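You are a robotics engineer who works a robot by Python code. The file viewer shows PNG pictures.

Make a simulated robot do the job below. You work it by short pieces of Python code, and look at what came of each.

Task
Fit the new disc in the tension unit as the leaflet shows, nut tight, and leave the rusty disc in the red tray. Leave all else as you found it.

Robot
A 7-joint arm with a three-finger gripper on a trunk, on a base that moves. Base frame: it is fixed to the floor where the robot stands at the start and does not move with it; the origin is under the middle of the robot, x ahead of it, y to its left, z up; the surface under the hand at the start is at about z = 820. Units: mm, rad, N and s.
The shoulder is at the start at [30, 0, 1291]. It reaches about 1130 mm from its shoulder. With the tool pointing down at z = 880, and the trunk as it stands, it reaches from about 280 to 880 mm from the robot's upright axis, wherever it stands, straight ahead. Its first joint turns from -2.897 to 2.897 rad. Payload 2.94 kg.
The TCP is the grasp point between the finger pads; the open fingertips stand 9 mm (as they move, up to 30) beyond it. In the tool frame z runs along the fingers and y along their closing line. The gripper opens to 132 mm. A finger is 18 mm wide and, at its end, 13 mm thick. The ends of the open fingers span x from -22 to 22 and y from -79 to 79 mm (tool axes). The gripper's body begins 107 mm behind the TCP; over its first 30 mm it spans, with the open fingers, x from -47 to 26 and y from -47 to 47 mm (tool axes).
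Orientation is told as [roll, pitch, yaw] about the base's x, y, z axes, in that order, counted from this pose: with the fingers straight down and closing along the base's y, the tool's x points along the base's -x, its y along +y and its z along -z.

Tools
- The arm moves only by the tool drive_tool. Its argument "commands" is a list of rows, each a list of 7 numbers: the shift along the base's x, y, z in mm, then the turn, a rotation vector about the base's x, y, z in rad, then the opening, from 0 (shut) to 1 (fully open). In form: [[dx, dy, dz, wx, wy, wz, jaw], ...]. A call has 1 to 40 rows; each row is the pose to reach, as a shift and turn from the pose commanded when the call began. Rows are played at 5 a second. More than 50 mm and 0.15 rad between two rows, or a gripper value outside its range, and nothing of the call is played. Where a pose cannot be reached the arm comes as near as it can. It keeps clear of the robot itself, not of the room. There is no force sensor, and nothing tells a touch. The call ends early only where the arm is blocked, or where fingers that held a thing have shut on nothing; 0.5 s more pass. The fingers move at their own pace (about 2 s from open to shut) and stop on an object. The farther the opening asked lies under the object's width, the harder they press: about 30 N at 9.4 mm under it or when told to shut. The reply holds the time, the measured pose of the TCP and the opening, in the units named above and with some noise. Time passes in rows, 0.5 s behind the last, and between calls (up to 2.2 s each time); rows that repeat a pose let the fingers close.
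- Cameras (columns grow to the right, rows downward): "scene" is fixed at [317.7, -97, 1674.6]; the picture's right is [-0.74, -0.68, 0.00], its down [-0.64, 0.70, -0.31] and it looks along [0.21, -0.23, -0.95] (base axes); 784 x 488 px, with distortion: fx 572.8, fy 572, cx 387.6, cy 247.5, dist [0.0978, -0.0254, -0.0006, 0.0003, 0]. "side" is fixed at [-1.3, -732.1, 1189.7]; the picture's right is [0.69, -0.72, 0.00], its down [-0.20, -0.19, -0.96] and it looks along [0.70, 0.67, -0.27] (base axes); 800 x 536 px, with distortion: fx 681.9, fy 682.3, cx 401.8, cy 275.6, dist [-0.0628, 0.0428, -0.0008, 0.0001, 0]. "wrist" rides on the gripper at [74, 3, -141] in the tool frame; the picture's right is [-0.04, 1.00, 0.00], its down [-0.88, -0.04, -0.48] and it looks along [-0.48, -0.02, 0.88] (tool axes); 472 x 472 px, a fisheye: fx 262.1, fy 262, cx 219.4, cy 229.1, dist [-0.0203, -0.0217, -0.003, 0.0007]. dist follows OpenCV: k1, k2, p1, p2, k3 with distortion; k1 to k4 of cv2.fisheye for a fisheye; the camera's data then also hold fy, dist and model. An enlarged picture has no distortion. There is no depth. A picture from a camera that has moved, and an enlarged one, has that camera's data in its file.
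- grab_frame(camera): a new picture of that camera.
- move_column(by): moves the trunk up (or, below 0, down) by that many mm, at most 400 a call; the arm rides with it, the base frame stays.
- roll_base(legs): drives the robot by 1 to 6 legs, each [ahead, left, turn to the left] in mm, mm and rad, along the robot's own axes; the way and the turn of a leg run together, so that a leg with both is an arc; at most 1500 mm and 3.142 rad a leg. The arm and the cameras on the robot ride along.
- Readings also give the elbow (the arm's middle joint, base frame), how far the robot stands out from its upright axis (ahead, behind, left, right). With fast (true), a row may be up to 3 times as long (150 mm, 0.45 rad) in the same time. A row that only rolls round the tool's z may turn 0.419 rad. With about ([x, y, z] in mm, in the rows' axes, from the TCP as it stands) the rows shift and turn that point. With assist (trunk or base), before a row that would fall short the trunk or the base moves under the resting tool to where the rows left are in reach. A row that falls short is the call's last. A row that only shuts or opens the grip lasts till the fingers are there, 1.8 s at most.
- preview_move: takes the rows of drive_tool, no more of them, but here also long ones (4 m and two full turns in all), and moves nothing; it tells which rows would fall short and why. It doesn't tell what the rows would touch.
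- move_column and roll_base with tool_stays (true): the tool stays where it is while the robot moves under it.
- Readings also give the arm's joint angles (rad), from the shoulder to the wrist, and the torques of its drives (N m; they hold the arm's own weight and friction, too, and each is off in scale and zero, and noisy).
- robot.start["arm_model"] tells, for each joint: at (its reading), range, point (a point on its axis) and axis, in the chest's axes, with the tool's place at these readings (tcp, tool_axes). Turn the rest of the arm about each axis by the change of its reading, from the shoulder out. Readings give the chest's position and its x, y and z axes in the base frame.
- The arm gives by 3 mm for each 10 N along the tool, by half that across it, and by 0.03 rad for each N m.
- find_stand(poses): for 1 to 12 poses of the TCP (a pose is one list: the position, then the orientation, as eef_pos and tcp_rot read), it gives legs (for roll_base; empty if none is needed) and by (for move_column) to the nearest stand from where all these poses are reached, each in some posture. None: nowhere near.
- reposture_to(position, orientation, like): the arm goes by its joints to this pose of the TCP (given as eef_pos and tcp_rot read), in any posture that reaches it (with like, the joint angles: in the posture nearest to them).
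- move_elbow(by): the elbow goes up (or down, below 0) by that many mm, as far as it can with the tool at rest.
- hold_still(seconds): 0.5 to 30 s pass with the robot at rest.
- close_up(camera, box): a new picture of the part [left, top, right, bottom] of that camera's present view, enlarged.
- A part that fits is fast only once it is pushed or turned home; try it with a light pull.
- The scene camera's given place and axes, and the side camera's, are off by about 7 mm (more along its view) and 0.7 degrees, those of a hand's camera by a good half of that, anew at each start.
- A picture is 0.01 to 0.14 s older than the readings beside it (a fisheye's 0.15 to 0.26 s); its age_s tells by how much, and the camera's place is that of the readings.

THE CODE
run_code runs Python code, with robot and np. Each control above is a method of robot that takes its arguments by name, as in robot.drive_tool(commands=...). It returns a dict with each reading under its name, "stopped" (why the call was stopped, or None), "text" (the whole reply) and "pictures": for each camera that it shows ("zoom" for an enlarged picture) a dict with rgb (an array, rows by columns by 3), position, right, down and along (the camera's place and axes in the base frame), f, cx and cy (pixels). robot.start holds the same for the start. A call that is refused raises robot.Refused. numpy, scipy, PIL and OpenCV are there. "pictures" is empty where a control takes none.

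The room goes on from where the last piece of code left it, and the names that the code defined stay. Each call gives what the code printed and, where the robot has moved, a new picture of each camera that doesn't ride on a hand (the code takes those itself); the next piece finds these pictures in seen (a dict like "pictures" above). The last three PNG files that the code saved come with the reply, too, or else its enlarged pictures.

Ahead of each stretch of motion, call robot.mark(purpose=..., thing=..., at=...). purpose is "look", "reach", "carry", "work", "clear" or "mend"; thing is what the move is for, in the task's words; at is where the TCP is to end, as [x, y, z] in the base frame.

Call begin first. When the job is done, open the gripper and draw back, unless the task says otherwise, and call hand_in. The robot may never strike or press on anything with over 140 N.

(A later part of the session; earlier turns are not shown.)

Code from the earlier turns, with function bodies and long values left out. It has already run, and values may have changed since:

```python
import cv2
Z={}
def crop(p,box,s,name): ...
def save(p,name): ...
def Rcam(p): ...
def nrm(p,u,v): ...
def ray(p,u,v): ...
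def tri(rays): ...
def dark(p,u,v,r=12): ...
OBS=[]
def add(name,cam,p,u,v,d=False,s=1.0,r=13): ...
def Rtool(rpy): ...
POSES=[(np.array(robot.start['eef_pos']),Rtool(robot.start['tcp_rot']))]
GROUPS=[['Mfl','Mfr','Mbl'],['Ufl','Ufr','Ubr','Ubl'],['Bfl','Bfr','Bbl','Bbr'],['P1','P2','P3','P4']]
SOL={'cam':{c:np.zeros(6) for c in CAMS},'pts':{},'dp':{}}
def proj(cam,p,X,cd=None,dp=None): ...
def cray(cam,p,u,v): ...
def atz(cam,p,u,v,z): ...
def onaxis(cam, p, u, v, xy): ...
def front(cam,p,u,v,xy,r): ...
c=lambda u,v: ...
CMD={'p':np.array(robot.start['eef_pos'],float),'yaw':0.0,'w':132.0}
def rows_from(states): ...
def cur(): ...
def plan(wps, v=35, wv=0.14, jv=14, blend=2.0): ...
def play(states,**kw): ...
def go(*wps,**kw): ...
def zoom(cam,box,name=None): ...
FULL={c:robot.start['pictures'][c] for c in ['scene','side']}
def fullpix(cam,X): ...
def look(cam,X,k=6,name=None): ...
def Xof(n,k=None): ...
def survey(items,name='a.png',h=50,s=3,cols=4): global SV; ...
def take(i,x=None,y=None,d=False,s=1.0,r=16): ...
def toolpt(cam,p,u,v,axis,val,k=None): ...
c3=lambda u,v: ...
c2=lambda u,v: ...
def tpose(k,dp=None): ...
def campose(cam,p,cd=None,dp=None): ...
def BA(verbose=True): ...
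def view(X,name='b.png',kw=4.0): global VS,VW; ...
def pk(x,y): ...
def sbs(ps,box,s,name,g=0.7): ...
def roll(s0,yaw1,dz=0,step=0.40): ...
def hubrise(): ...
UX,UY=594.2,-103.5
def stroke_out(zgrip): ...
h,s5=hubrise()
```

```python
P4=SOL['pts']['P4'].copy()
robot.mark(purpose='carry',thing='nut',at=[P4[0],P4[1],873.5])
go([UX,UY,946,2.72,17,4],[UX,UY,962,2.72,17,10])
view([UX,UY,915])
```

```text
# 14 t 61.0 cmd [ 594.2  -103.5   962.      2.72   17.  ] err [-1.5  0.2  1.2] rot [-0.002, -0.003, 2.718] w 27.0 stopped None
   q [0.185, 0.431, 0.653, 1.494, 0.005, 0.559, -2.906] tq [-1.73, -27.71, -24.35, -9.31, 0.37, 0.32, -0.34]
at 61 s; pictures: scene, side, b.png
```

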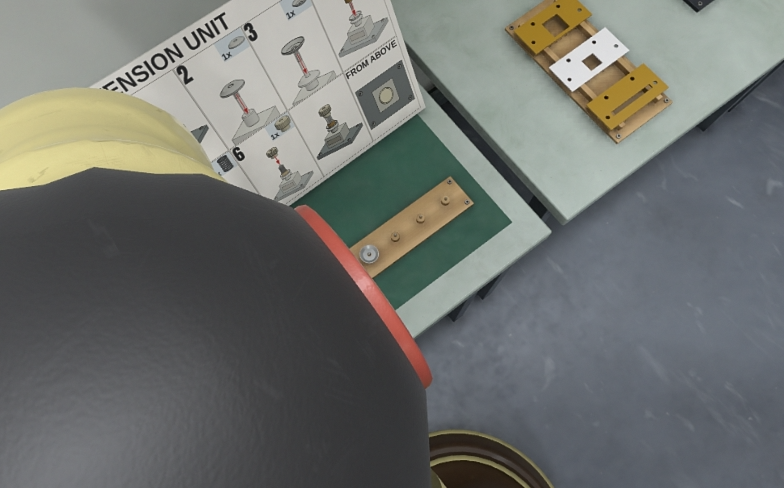

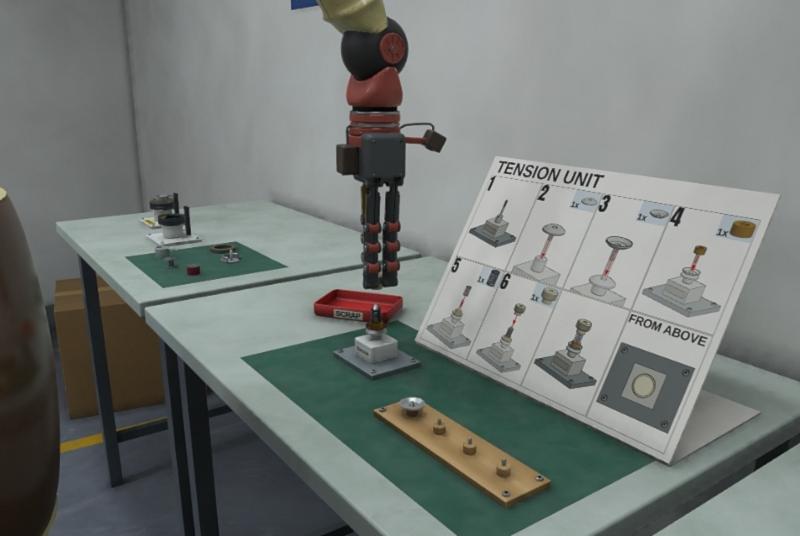

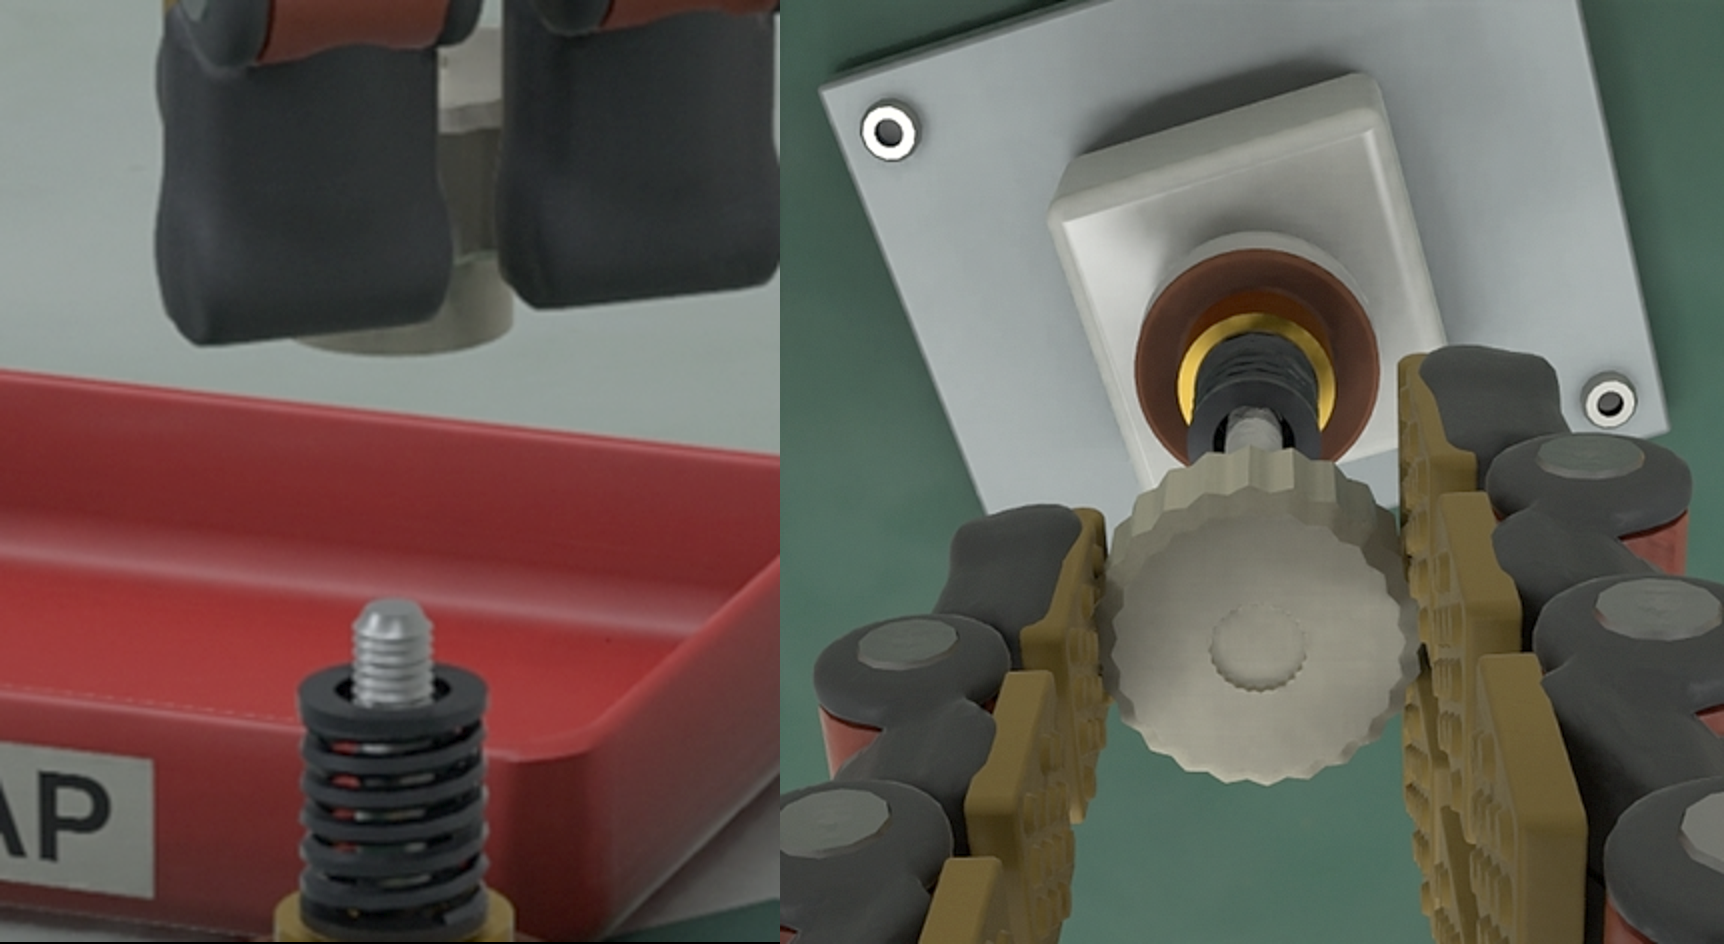

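```python
from scipy.ndimage import map_coordinates
from scipy.optimize import minimize
def circ(X,r,ang,Rm=np.eye(3)): return np.array(X,float)+r*np.stack([np.cos(ang),np.sin(ang),0*ang],1)@Rm.T
def fitcirc(cam,p,X,r,rng=16,pol=1,Rm=np.eye(3)):
    ang=np.linspace(0,2*np.pi,48,endpoint=False);c=proj(cam,p,np.array(X,float));e=proj(cam,p,circ(X,r,ang,Rm))
    t=np.roll(e,-1,0)-np.roll(e,1,0);n=np.stack([t[:,1],-t[:,0]],1);n/=np.linalg.norm(n,axis=1)[:,None];n*=np.sign(((e-c)*n).sum(1))[:,None]
    g=cv2.GaussianBlur(p['rgb'].astype(float).mean(2),(0,0),0.8)
    def prof(d):
        a=e+d+n;b=e+d-n;v=map_coordinates(g,[a[:,1],a[:,0]],order=1)-map_coordinates(g,[b[:,1],b[:,0]],order=1)
        return v*pol if pol else np.abs(v)
    sc=lambda d:(lambda v:np.mean(np.sign(v)*np.sqrt(np.abs(v))))(prof(d))
    best=max(((sc(np.array([x,y])),x,y) for x in range(-rng,rng+1) for y in range(-rng,rng+1)))
    d0=np.array(best[1:],float);d=minimize(lambda d:-sc(d),d0,method='Nelder-Mead',options={'initial_simplex':[d0,d0+[.5,0],d0+[0,.5]]}).x
    return c+d,d,np.percentile(prof(d),10)
def autoscrews(names=None,T=True):
    k=len(POSES)-1;t,R=POSES[k];out=[]
    for n in names or GROUPS[1]+GROUPS[2]:
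        X=Xof(n);u,v=fullpix('wrist',X)
        if np.hypot(u-219,v-229)>205: continue
        p=look('wrist',X);c,d,q=fitcirc('wrist',p,X,1.85,rng=20)
        if q>9: out.append((n,'wrist',p,*c,0.5));print(n,d.round(1),round(q),end=' | ')
    if T:
        o,_=campose('side',FULL['side']);vdir=(o-t)@R;vdir/=np.linalg.norm(vdir[:2])
        if abs(vdir[1])>0.45:
            sg='+' if vdir[1]>0 else '-'
            for n in ['T_+'+sg+'h','T_-'+sg+'h','T_+'+sg+'l','T_-'+sg+'l']:
                X=Xof(n);p=look('side',X);c,d,q=fitcirc('side',p,X,0.95,rng=12,Rm=R[:,[0,2,1]])
                if q>3: out.append((n,'side',p,*c,0.8));print(n,d.round(1),round(q),end=' | ')
    print();return out
OBS+=autoscrews()
SP=0.7
BA(False)
A=SOL['pts']['nut0'].copy()
print('stud tip',onaxis(*pk(391,605),A),'spring top',onaxis(*pk(298,689),A),onaxis(*pk(489,689),A))
print('nut top in tool',toolpt(*pk(1258,648),2,15.3),'hub bottom',front(*pk(395,355),A,9))
```

```text
Ufr [-0.8  5.5] 102 | Ubr [-1.5  6. ] 132 | Ubl [-0.1  7.2] 129 | Bfl [-0.4  3. ] 69 | Bbl [-1.1  3.6] 101 | T_++h [2.1 3.4] 19 | T_-+h [0.6 2.6] 12 | T_++l [2.2 3.2] 18 | T_-+l [1.8 3.3] 17 | 
cost 32.01317997570142 308 124
0 [ 0.131 -0.438 -0.684 -0.863 -0.836 -0.145] true-cmd 
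1 [ 0.027  0.494  0.617 -0.409  0.5    0.152] true-cmd [-0.973 -0.106 -0.183]
2 [ 0.121  0.769 -0.601  0.003  0.151  1.018] true-cmd [0.215 1.134 0.027]
3 [-0.658 -0.609  1.017 -0.803 -1.101 -0.072] true-cmd [-0.258  1.241  1.117]
14 [ 0.462 -0.245 -0.421 -1.295 -1.302 -1.753] true-cmd [-1.038 -0.045  0.779]
P1 [ 505.35 -254.65  845.46] [0.38 0.38 0.28]
P2 [ 496.39 -303.71  845.47] [0.4  0.4  0.28]
P3 [ 487.41 -352.83  845.45] [0.43 0.44 0.28]
P4 [ 478.38 -401.91  845.44] [0.47 0.49 0.29]
nut0 [ 593.92 -103.16  917.7 ] [0.39 0.39 0.33]
Ucentre [ 593.898 -103.111  831.258]
stud tip (np.float64(-0.007918224183100807), np.float64(904.4441043121735)) spring top (np.float64(-7.043413706054769), np.float64(897.8554142511963)) (np.float64(7.32951881854849), np.float64(897.7342587350691))
nut top in tool [ 0.791  0.406 15.3  ] hub bottom 926.950644726839
at 61 s; pictures: 213_zoom.png, 214_zoom.png, 215_zoom.png
```

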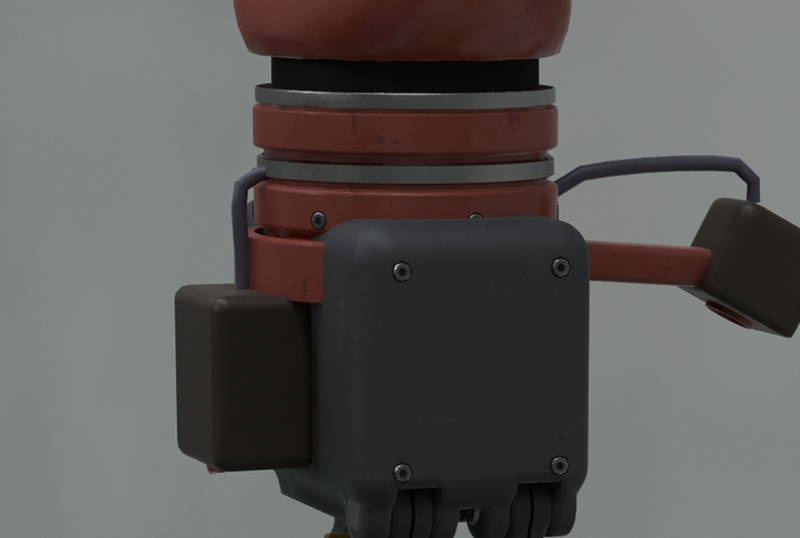

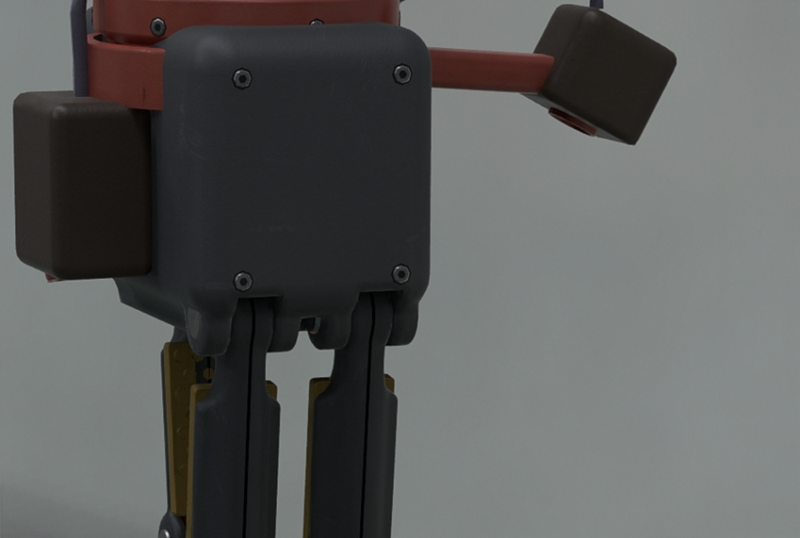

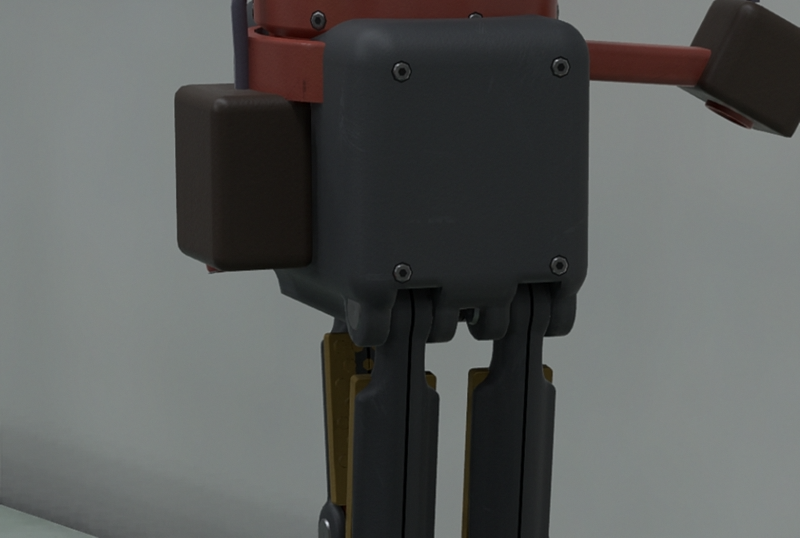

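```python
P4=SOL['pts']['P4'].copy()
go([480.05,-401.9,912,0.62,17],[480.05,-401.9,886,0.62,17,14],[480.05,-401.9,883.8,0.62,17,2])
OBS+=autoscrews();BA(False)
P4=SOL['pts']['P4'].copy()
view(P4+[0,0,8])
```

```text
# 15 t 65.8 cmd [ 480.05 -401.9   883.8     0.62   17.  ] err [-0.55  1.3   0.4 ] rot [-0.001, 0.002, 0.622] w 27.0 stopped None
   q [0.73, 0.625, 0.656, 1.346, -0.003, 0.506, -1.349] tq [-2.07, -31.42, -23.82, -8.49, 0.34, 0.28, -0.26]
Ufr [ 3.5 -1.1] 81 | Bfl [ 3.9 -1. ] 73 | Bfr [10.   5.3] 62 | Bbr [11.6  3.9] 52 | 
cost 34.98954787235551 322 130
0 [ 0.258 -0.111 -0.923 -0.668 -0.902  0.026] true-cmd 
1 [ 0.014  0.712  0.429 -0.285  0.424  0.391] true-cmd [-0.986  0.112 -0.371]
2 [ 0.043  0.961 -0.739  0.142  0.176  1.213] true-cmd [ 0.137  1.326 -0.111]
3 [-0.722 -0.413  0.922 -0.66  -1.022  0.035] true-cmd [-0.322  1.437  1.022]
14 [ 0.37  -0.059 -0.548 -1.029 -1.378 -1.548] true-cmd [-1.13   0.141  0.652]
15 [ 0.1   -1.212  0.686  0.066  0.225 -1.562] true-cmd [-0.45   0.088  1.086]
P1 [ 505.34 -254.37  845.42] [0.34 0.36 0.27]
P2 [ 496.4  -303.4   845.43] [0.35 0.37 0.28]
P3 [ 487.43 -352.49  845.4 ] [0.37 0.4  0.28]
P4 [ 478.41 -401.55  845.38] [0.4  0.43 0.28]
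nut0 [ 593.85 -102.96  917.65] [0.38 0.38 0.33]
Ucentre [ 593.833 -102.889  831.252]
at 66 s; pictures: scene, side, b.png
```

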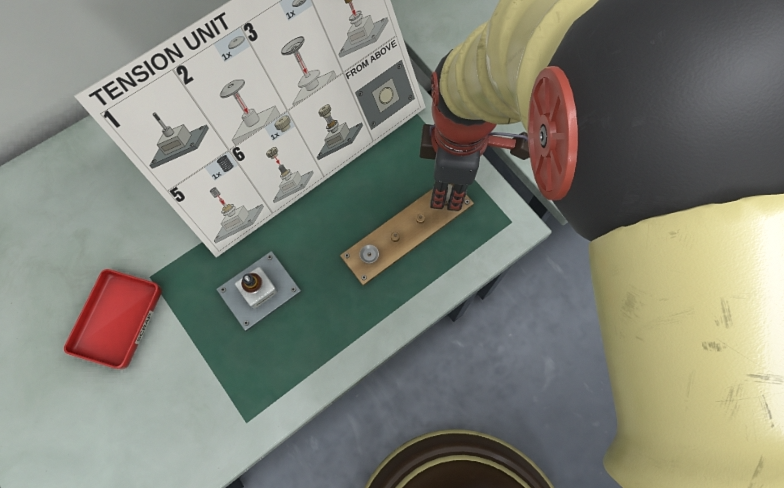

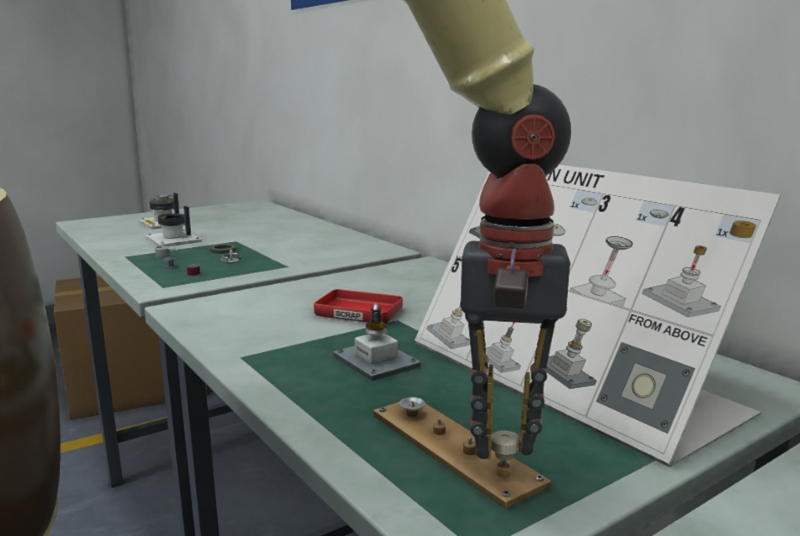

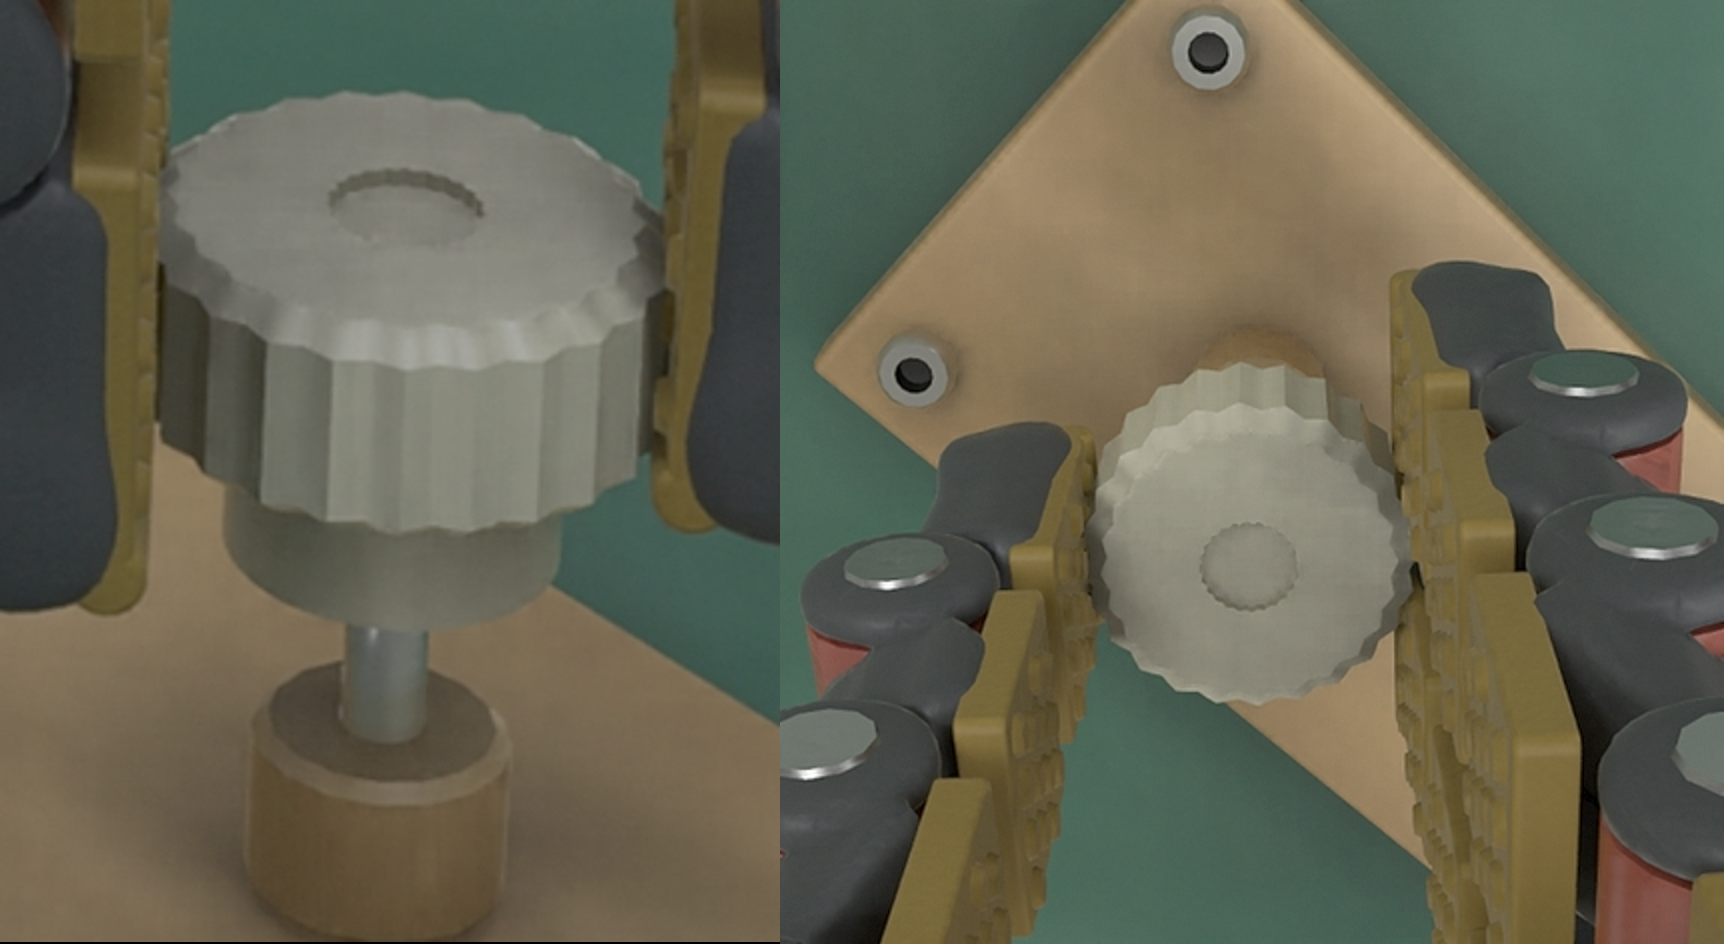

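```python
def both(a,b):
    X,e=tri([cray(*pk(*a)),cray(*pk(*b))]);t,R=tpose(len(POSES)-1);print('X',X,'miss',round(e[0]*2,2),'tool',(X-t)@R);return X
N=both((406,208),(1249,566));print(N-P4)
print('seat',onaxis(*pk(383,721),P4),front(*pk(383,741),P4,2.25),'hub',onaxis(*pk(222,520),P4),onaxis(*pk(562,548),P4),front(*pk(392,630),P4,9))
```

```text
X [ 478.555 -401.766  869.381] miss 0.58 tool [ 0.79   0.658 15.506]
[ 0.147 -0.217 23.998]
seat (np.float64(0.1902087835092881), np.float64(838.3328623679145)) 838.4905167379643 hub (np.float64(-8.937496022701882), np.float64(849.7050067922163)) (np.float64(9.182360356938611), np.float64(849.9487143806732)) 849.3382905750301
at 66 s; pictures: none, as the robot has not moved
```

```python
go([479.9,-401.7,872.9,0.62,17,3.5])
view(P4+[0,0,4])
```

```text
# 16 t 67.3 cmd [ 479.9  -401.7   872.9     0.62   17.  ] err [-1.4 -0.1  0.7] rot [-0.001, 0.002, 0.622] w 27.0 stopped None
   q [0.73, 0.646, 0.66, 1.335, -0.003, 0.496, -1.349] tq [-2.08, -31.63, -23.47, -8.16, 0.38, 0.25, -0.32]
at 67 s; pictures: scene, side, b.png
```

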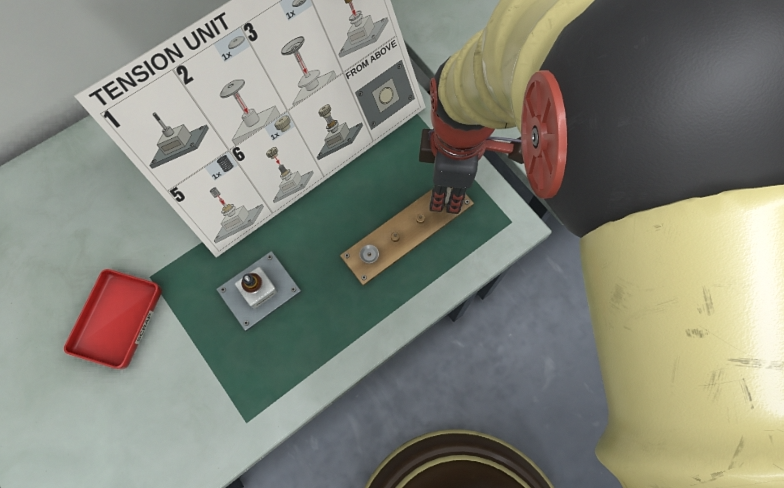

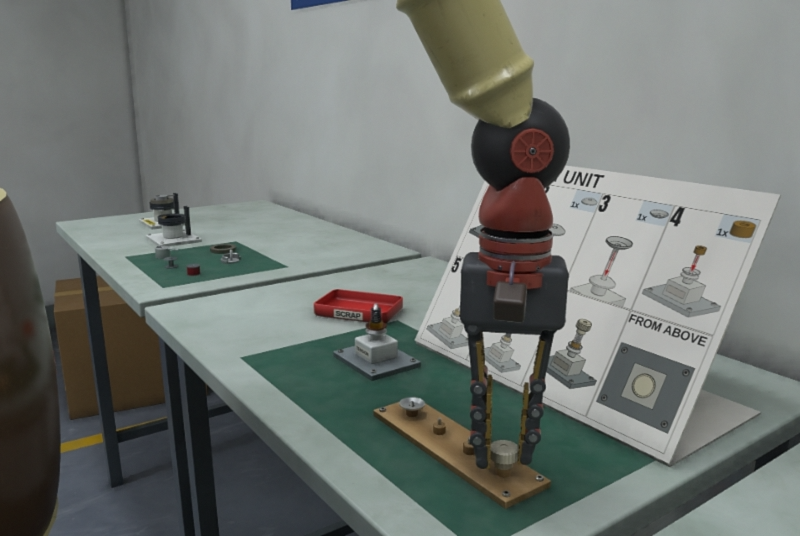

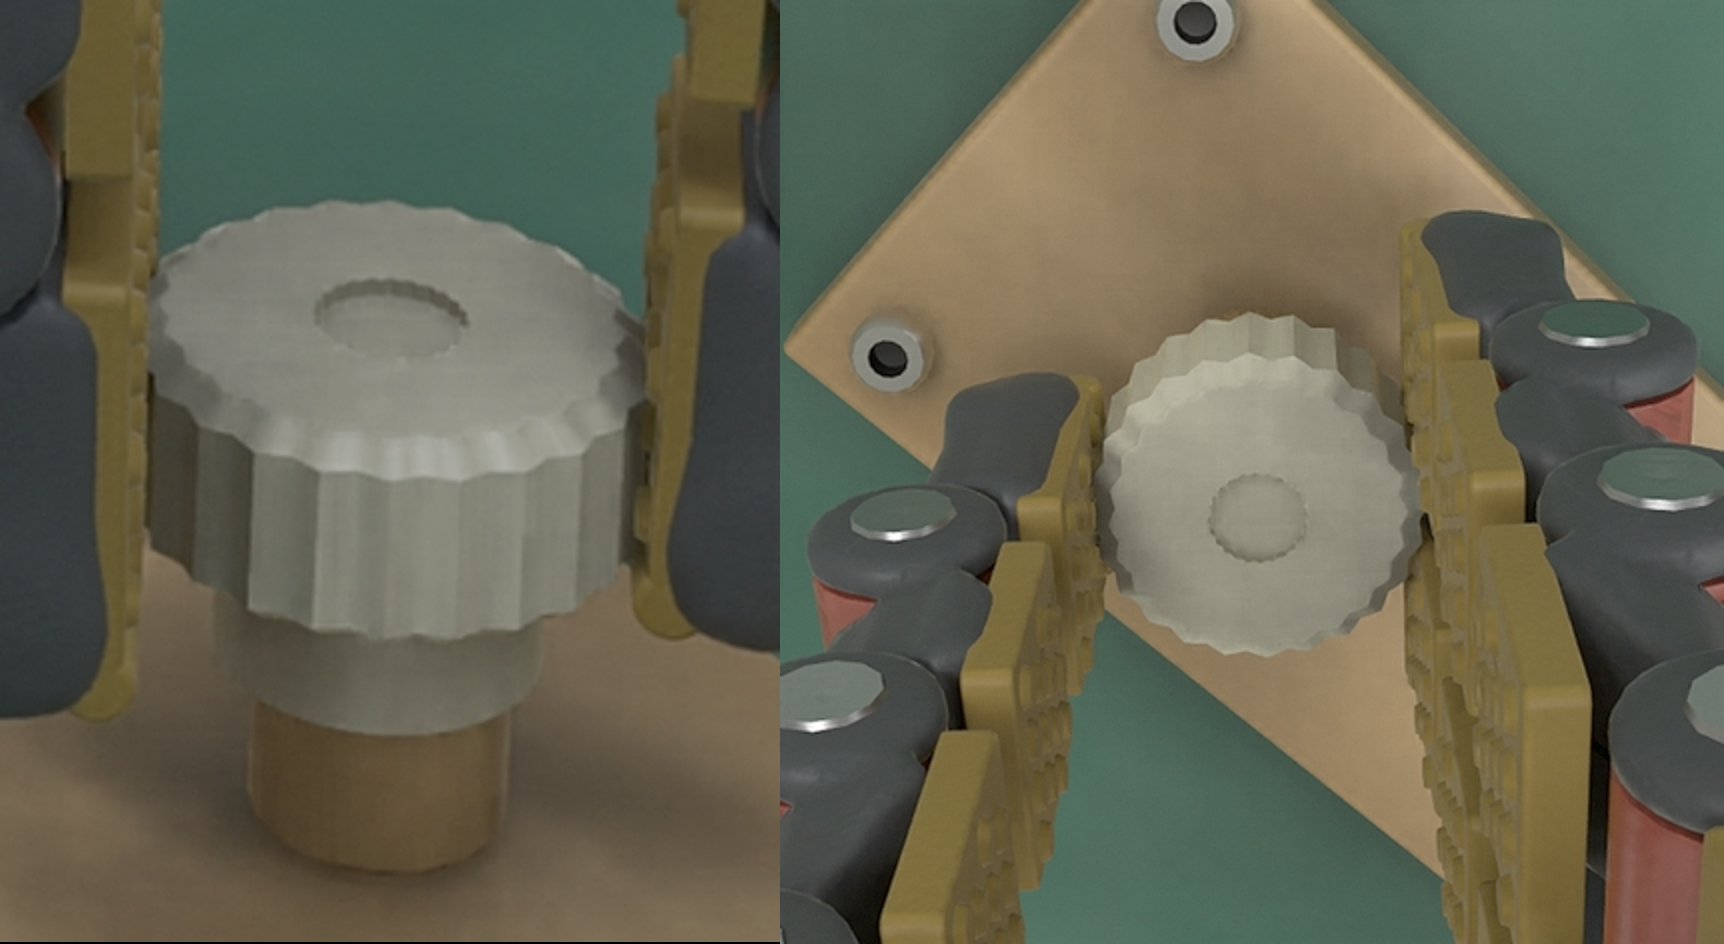

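```python
print('hub bottom',front(*pk(378,735),P4,9))
NUTPEG=cur()
A=SOL['pts']['nut0'].copy()
def cmdxy(X,yaw,c=(0.3,0.6),off=(-0.8,0.1)):
    R=Rtool([0,0,yaw]);return (np.array(X[:2])-(R@np.array([c[0],c[1],0]))[:2]-np.array(off)).tolist()
def jaw(w):
    s=cur();s[4]=w;return [s]
def plan_from(s,wps,**kw):
    old=dict(CMD);CMD.update(p=np.array(s[:3]),yaw=s[3],w=s[4]);st=plan(wps,**kw);CMD.update(old);return st
xy=cmdxy(A,0.81,c=(0,0.8));print(xy)
robot.mark(purpose='clear',thing='nut',at=[479.9,-401.7,900])
st=jaw(38);play(st+plan_from(st[-1],[[479.9,-401.7,900,0.62,38,14]],blend=1.0))
robot.mark(purpose='reach',thing='spring',at=[*xy,912.6])
go([500,-350,935,0.65,38],[*xy,955,0.81,28],[*xy,915,0.81,28,13],[*xy,912.6,0.81,28,2.4])
OBS+=autoscrews();BA(False);A=SOL['pts']['nut0'].copy()
view([A[0],A[1],890])
```

```text
hub bottom 838.7593141033512
[595.2251430919048, -103.60973492499134]
# 17 t 68.9 cmd [ 479.9  -401.7   900.      0.62   38.  ] err [-0.9  0.8  1.7] rot [-0.001, 0.002, 0.622] w 38.1 stopped None
   q [0.731, 0.597, 0.651, 1.361, -0.002, 0.525, -1.349] tq [-1.84, -29.77, -23.84, -8.66, 0.32, 0.4, -0.3]
# 18 t 73.1 cmd [ 595.225 -103.61   912.6      0.81    28.   ] err [-0.725 -0.29   0.6  ] rot [-0.001, 0.006, 0.808] w 27.7 stopped None
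   q [0.18, 0.518, 0.679, 1.445, -0.007, 0.496, -0.981] tq [-1.79, -29.12, -23.58, -8.46, 0.42, 0.26, -0.32]
Ufr [ -5.4 -12.6] 84 | Ubr [ -5.  -11.1] 57 | Ubl [ -4.5 -11.9] 65 | Bbl [-4.1 -7.7] 107 | 
cost 38.56406248388029 336 136
0 [ 0.305 -0.23  -1.074 -0.819 -0.597  0.101] true-cmd 
1 [-0.078  0.523  0.276 -0.158  0.476  0.521] true-cmd [-1.078 -0.077 -0.524]
2 [-0.097  0.681 -0.875  0.144  0.097  1.359] true-cmd [-0.003  1.046 -0.248]
3 [-0.861 -0.689  0.802 -0.71  -0.994  0.14 ] true-cmd [-0.461  1.161  0.902]
14 [ 0.257 -0.321 -0.704 -1.384 -1.253 -1.325] true-cmd [-1.243 -0.121  0.496]
15 [ 0.037 -1.348  0.647 -0.225  0.397 -1.423] true-cmd [-0.513 -0.048  1.047]
18 [ 0.476  1.319  0.621  1.252 -0.553 -1.175] true-cmd [-0.249  1.029  1.221]
P1 [ 505.25 -254.58  845.42] [0.33 0.35 0.27]
P2 [ 496.32 -303.58  845.43] [0.34 0.36 0.27]
P3 [ 487.37 -352.64  845.41] [0.36 0.39 0.28]
P4 [ 478.36 -401.67  845.39] [0.4  0.43 0.28]
nut0 [ 593.69 -103.25  917.57] [0.35 0.36 0.32]
Ucentre [ 593.654 -103.195  831.239]
at 73 s; pictures: scene, side, b.png
```

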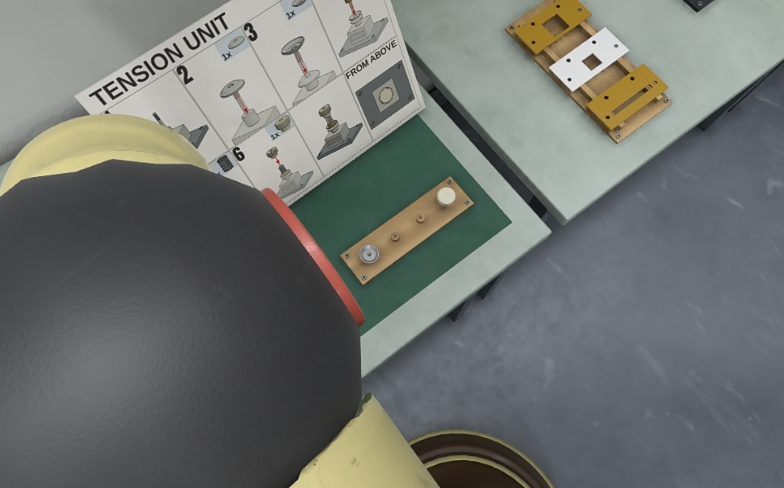

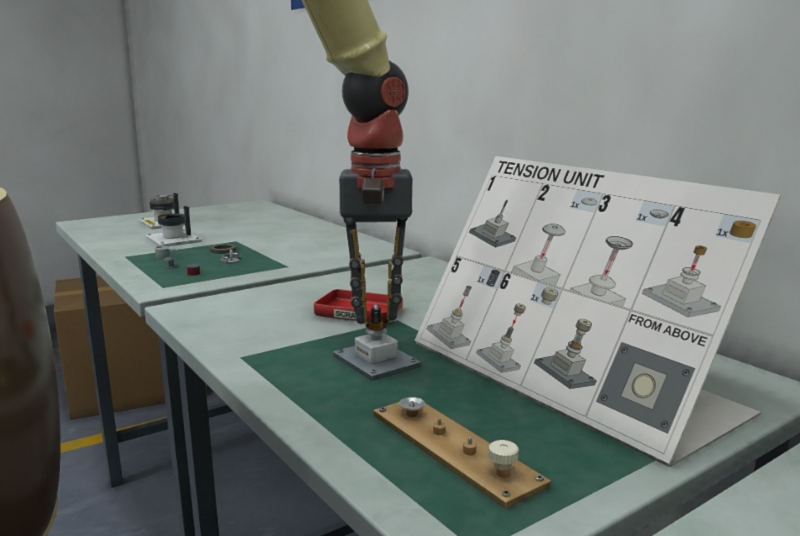

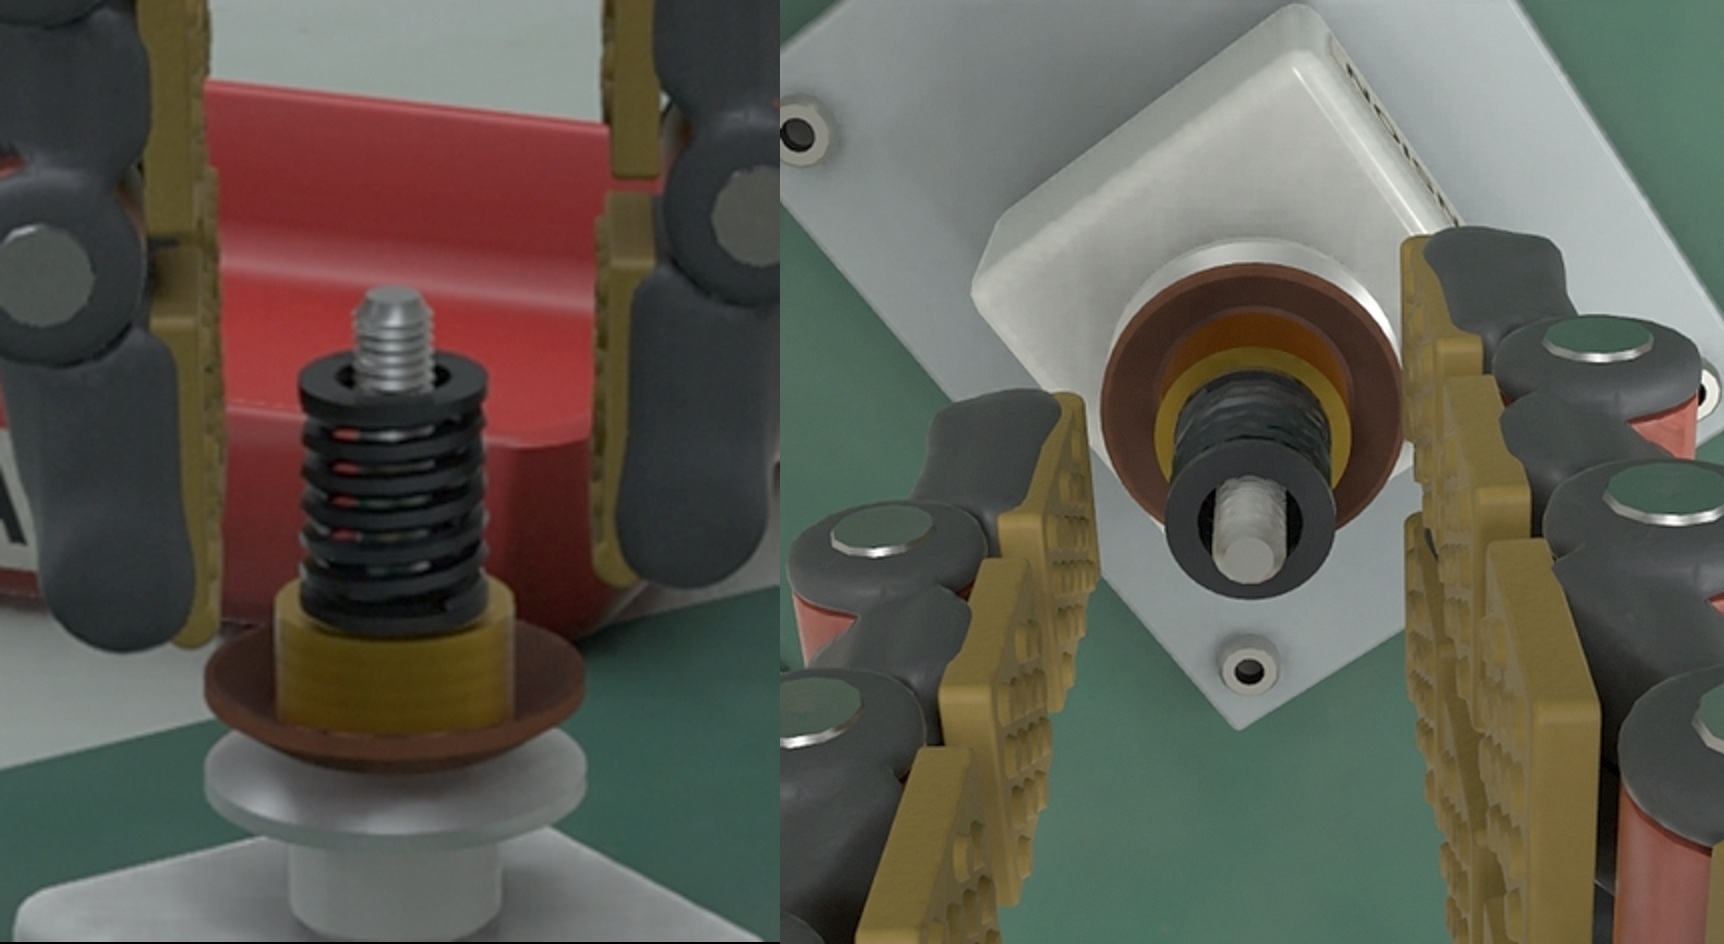

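```python
S=both((392,292.5),(1247.5,558));both((393,376),(1250.5,521))
add('S',*pk(392,292.5));add('S',*pk(1247.5,558),s=0.7)
print('tips',toolpt(*pk(200,649),0,22),toolpt(*pk(615,588),0,9), tpose(18)[0])
```

```text
X [ 593.644 -103.393  904.351] miss 0.11 tool [1.463 0.405 9.477]
X [ 593.49  -103.454  897.772] miss 0.1 tool [ 1.583  0.478 16.057]
tips [22.    14.754 30.306] [  9.    -16.134  30.452] [ 594.976 -102.581  913.821]
at 73 s; pictures: none, as the robot has not moved
```

```python
SX,SY=594.45,-104.8
play([np.array([SX,SY,912.6,0.81,22]),np.array([SX,SY,912.6,0.81,5.5])])
OBS+=autoscrews();BA(False);S=SOL['pts']['S'].copy()
view([S[0],S[1],890])
```

```text
# 19 t 74.7 cmd [ 594.45 -104.8   912.6     0.81    5.5 ] err [0.05 1.4  0.7 ] rot [0.001, 0.0, 0.81] w 12.0 stopped None
   q [0.183, 0.517, 0.681, 1.447, -0.002, 0.494, -0.99] tq [-1.53, -29.08, -23.23, -8.09, 0.45, 0.23, -0.33]
Ufl [1.5 8.3] 88 | Ufr [1.  9.9] 86 | Ubr [ 2.2 10.1] 53 | Ubl [2.6 9. ] 80 | Bbl [0.7 7.8] 109 | 
cost 41.13296805368272 356 145
0 [ 0.311 -0.205 -0.986 -0.689 -0.813  0.32 ] true-cmd 
1 [ 0.012  0.637  0.357 -0.288  0.429  0.773] true-cmd [-0.988  0.037 -0.443]
2 [ 0.018  0.885 -0.813  0.136  0.171  1.611] true-cmd [ 0.112  1.25  -0.185]
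3 [-0.753 -0.489  0.828 -0.611 -1.011  0.407] true-cmd [-0.353  1.361  0.928]
14 [ 0.349 -0.125 -0.627 -1.128 -1.343 -1.074] true-cmd [-1.151  0.075  0.573]
15 [ 0.125 -1.292  0.646 -0.082  0.272 -1.204] true-cmd [-0.425  0.008  1.046]
18 [ 0.589  1.567  0.644  1.373 -1.055 -0.843] true-cmd [-0.137  1.276  1.244]
19 [-0.595 -0.871 -0.279 -0.91   1.088 -1.978] true-cmd [-0.545  0.529  0.421]
P1 [ 505.35 -254.45  845.42] [0.32 0.33 0.27]
P2 [ 496.41 -303.49  845.43] [0.33 0.35 0.27]
P3 [ 487.45 -352.57  845.4 ] [0.35 0.38 0.28]
P4 [ 478.44 -401.63  845.38] [0.39 0.42 0.28]
S [ 593.79 -103.18  904.4 ] [0.38 0.39 0.39]
nut0 [ 593.82 -103.04  917.64] [0.32 0.34 0.32]
Ucentre [ 593.796 -102.97   831.248]
at 75 s; pictures: scene, side, b.png
```

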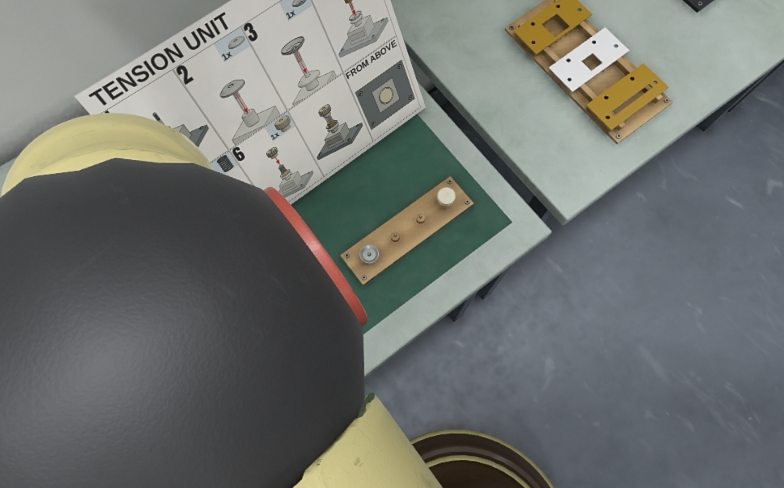

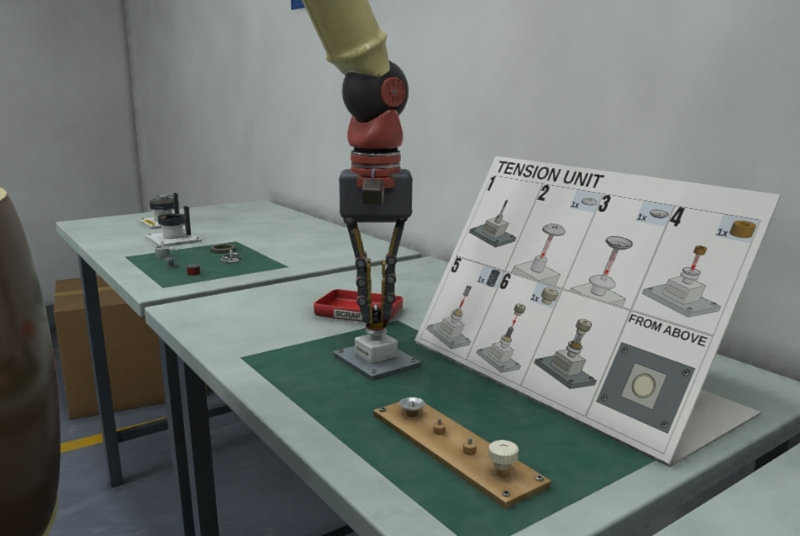

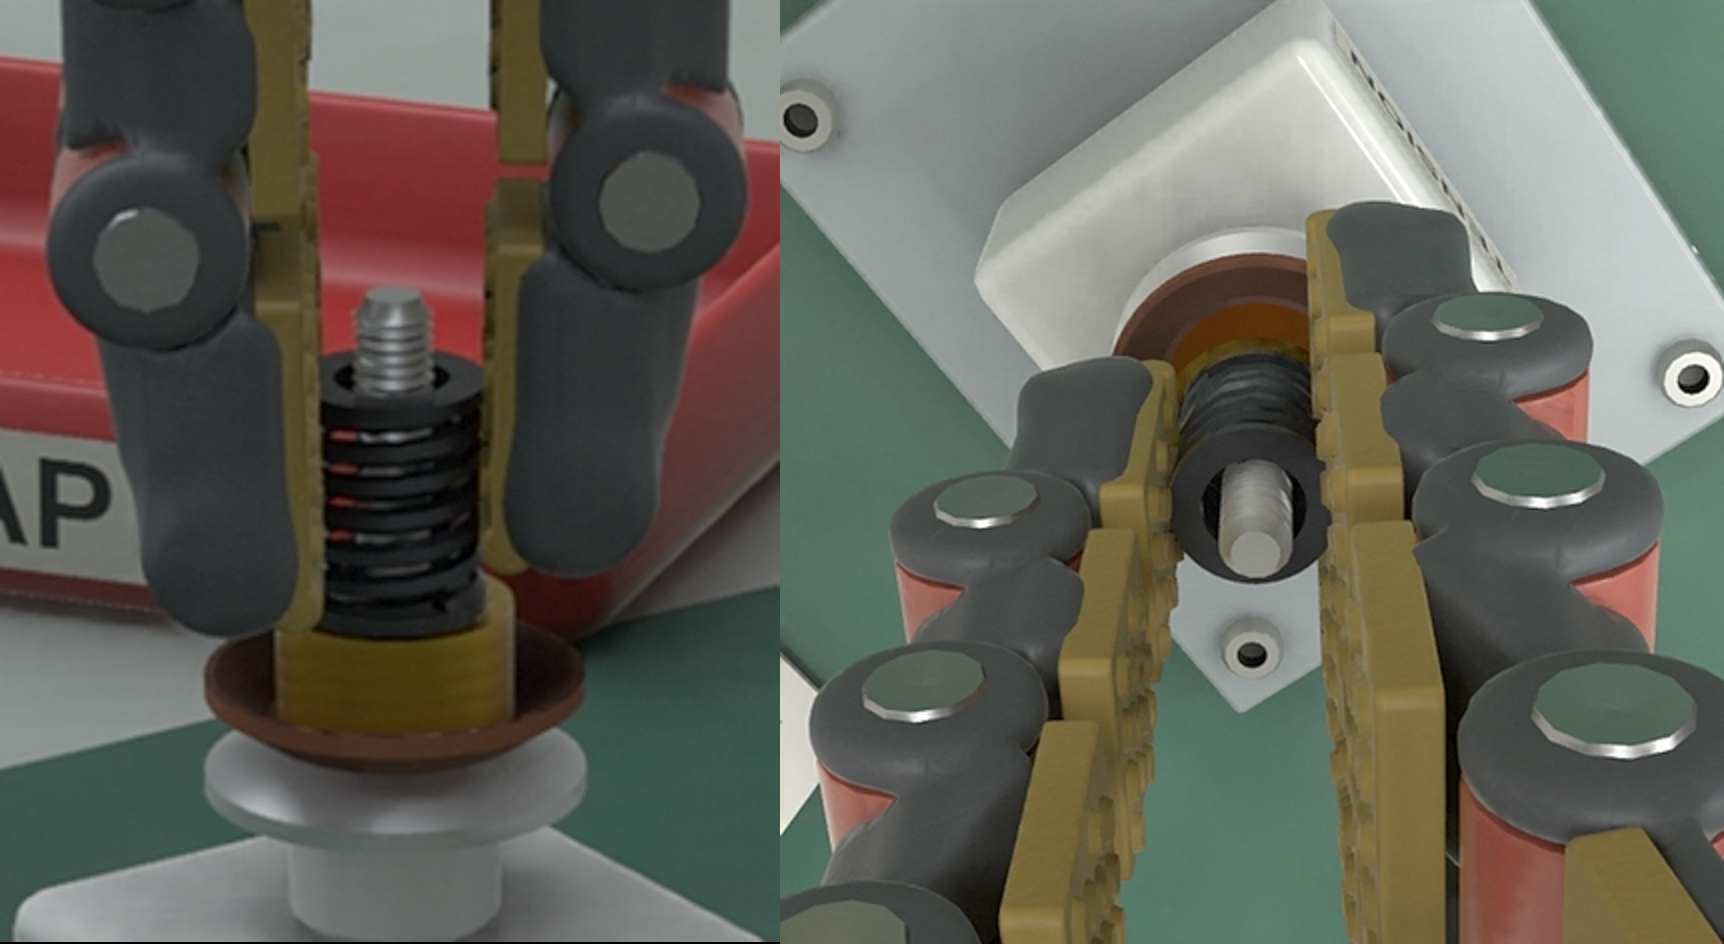

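```python
X=both((390,377),(1254,504));t,R=tpose(19);cs=((X-t)@R)[:2]
SPRING_U=cur()
P3=SOL['pts']['P3'].copy();xy=cmdxy(P3,0.68,cs,(-0.45,0.1));print(xy)
robot.mark(purpose='carry',thing='spring',at=[*xy,871])
go([SX,SY,940,0.81,5.5,7],[SX,SY,962,0.81,5.5,14],[*xy,915,0.68,5.5],[*xy,884,0.68,5.5,14],[*xy,881.8,0.68,5.5,2])
OBS+=autoscrews();BA(False);P3=SOL['pts']['P3'].copy()
view(P3+[0,0,8])
```

```text
X [ 592.779 -104.083  898.157] miss 0.28 tool [ 0.62   0.927 14.865]
[488.9688553350567, -353.002055504884]
# 20 t 79.2 cmd [ 488.969 -353.002  881.8      0.68     5.5  ] err [-1.169  1.702  1.5  ] rot [0.002, 0.0, 0.679] w 12.0 stopped None
   q [0.654, 0.583, 0.688, 1.401, -0.002, 0.466, -1.333] tq [-1.84, -30.39, -23.22, -7.65, 0.47, 0.31, -0.34]
Bfl [4.6 3.1] 70 | Bfr [6.9 5.1] 83 | Bbr [7.7 5.2] 47 | 
cost 42.61605797813917 368 151
0 [ 0.412  0.037 -1.055 -0.603 -0.817  0.316] true-cmd 
1 [ 0.026  0.781  0.318 -0.248  0.37   0.764] true-cmd [-0.974  0.181 -0.482]
2 [-0.015  0.979 -0.82   0.151  0.21   1.596] true-cmd [ 0.078  1.344 -0.192]
3 [-0.79  -0.396  0.835 -0.58  -0.991  0.392] true-cmd [-0.39   1.454  0.935]
14 [ 0.308 -0.034 -0.63  -1.054 -1.338 -1.093] true-cmd [-1.192  0.166  0.57 ]
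15 [ 0.14  -1.04   0.671 -0.077  0.151 -1.21 ] true-cmd [-0.41   0.26   1.071]
18 [ 0.559  1.679  0.656  1.422 -1.044 -0.855] true-cmd [-0.166  1.388  1.256]
19 [-0.624 -0.76  -0.265 -0.842  1.106 -1.989] true-cmd [-0.574  0.64   0.435]
20 [ 0.025 -1.006  0.039 -0.491 -0.058 -0.23 ] true-cmd [-1.144  0.696  1.539]
P1 [ 505.36 -254.28  845.39] [0.3  0.32 0.27]
P2 [ 496.43 -303.29  845.4 ] [0.3  0.32 0.27]
P3 [ 487.47 -352.35  845.38] [0.33 0.35 0.28]
P4 [ 478.46 -401.39  845.36] [0.36 0.39 0.28]
S [ 593.75 -103.08  904.36] [0.38 0.39 0.38]
nut0 [ 593.79 -102.94  917.59] [0.31 0.33 0.32]
Ucentre [ 593.763 -102.864  831.239]
at 79 s; pictures: scene, side, b.png
```

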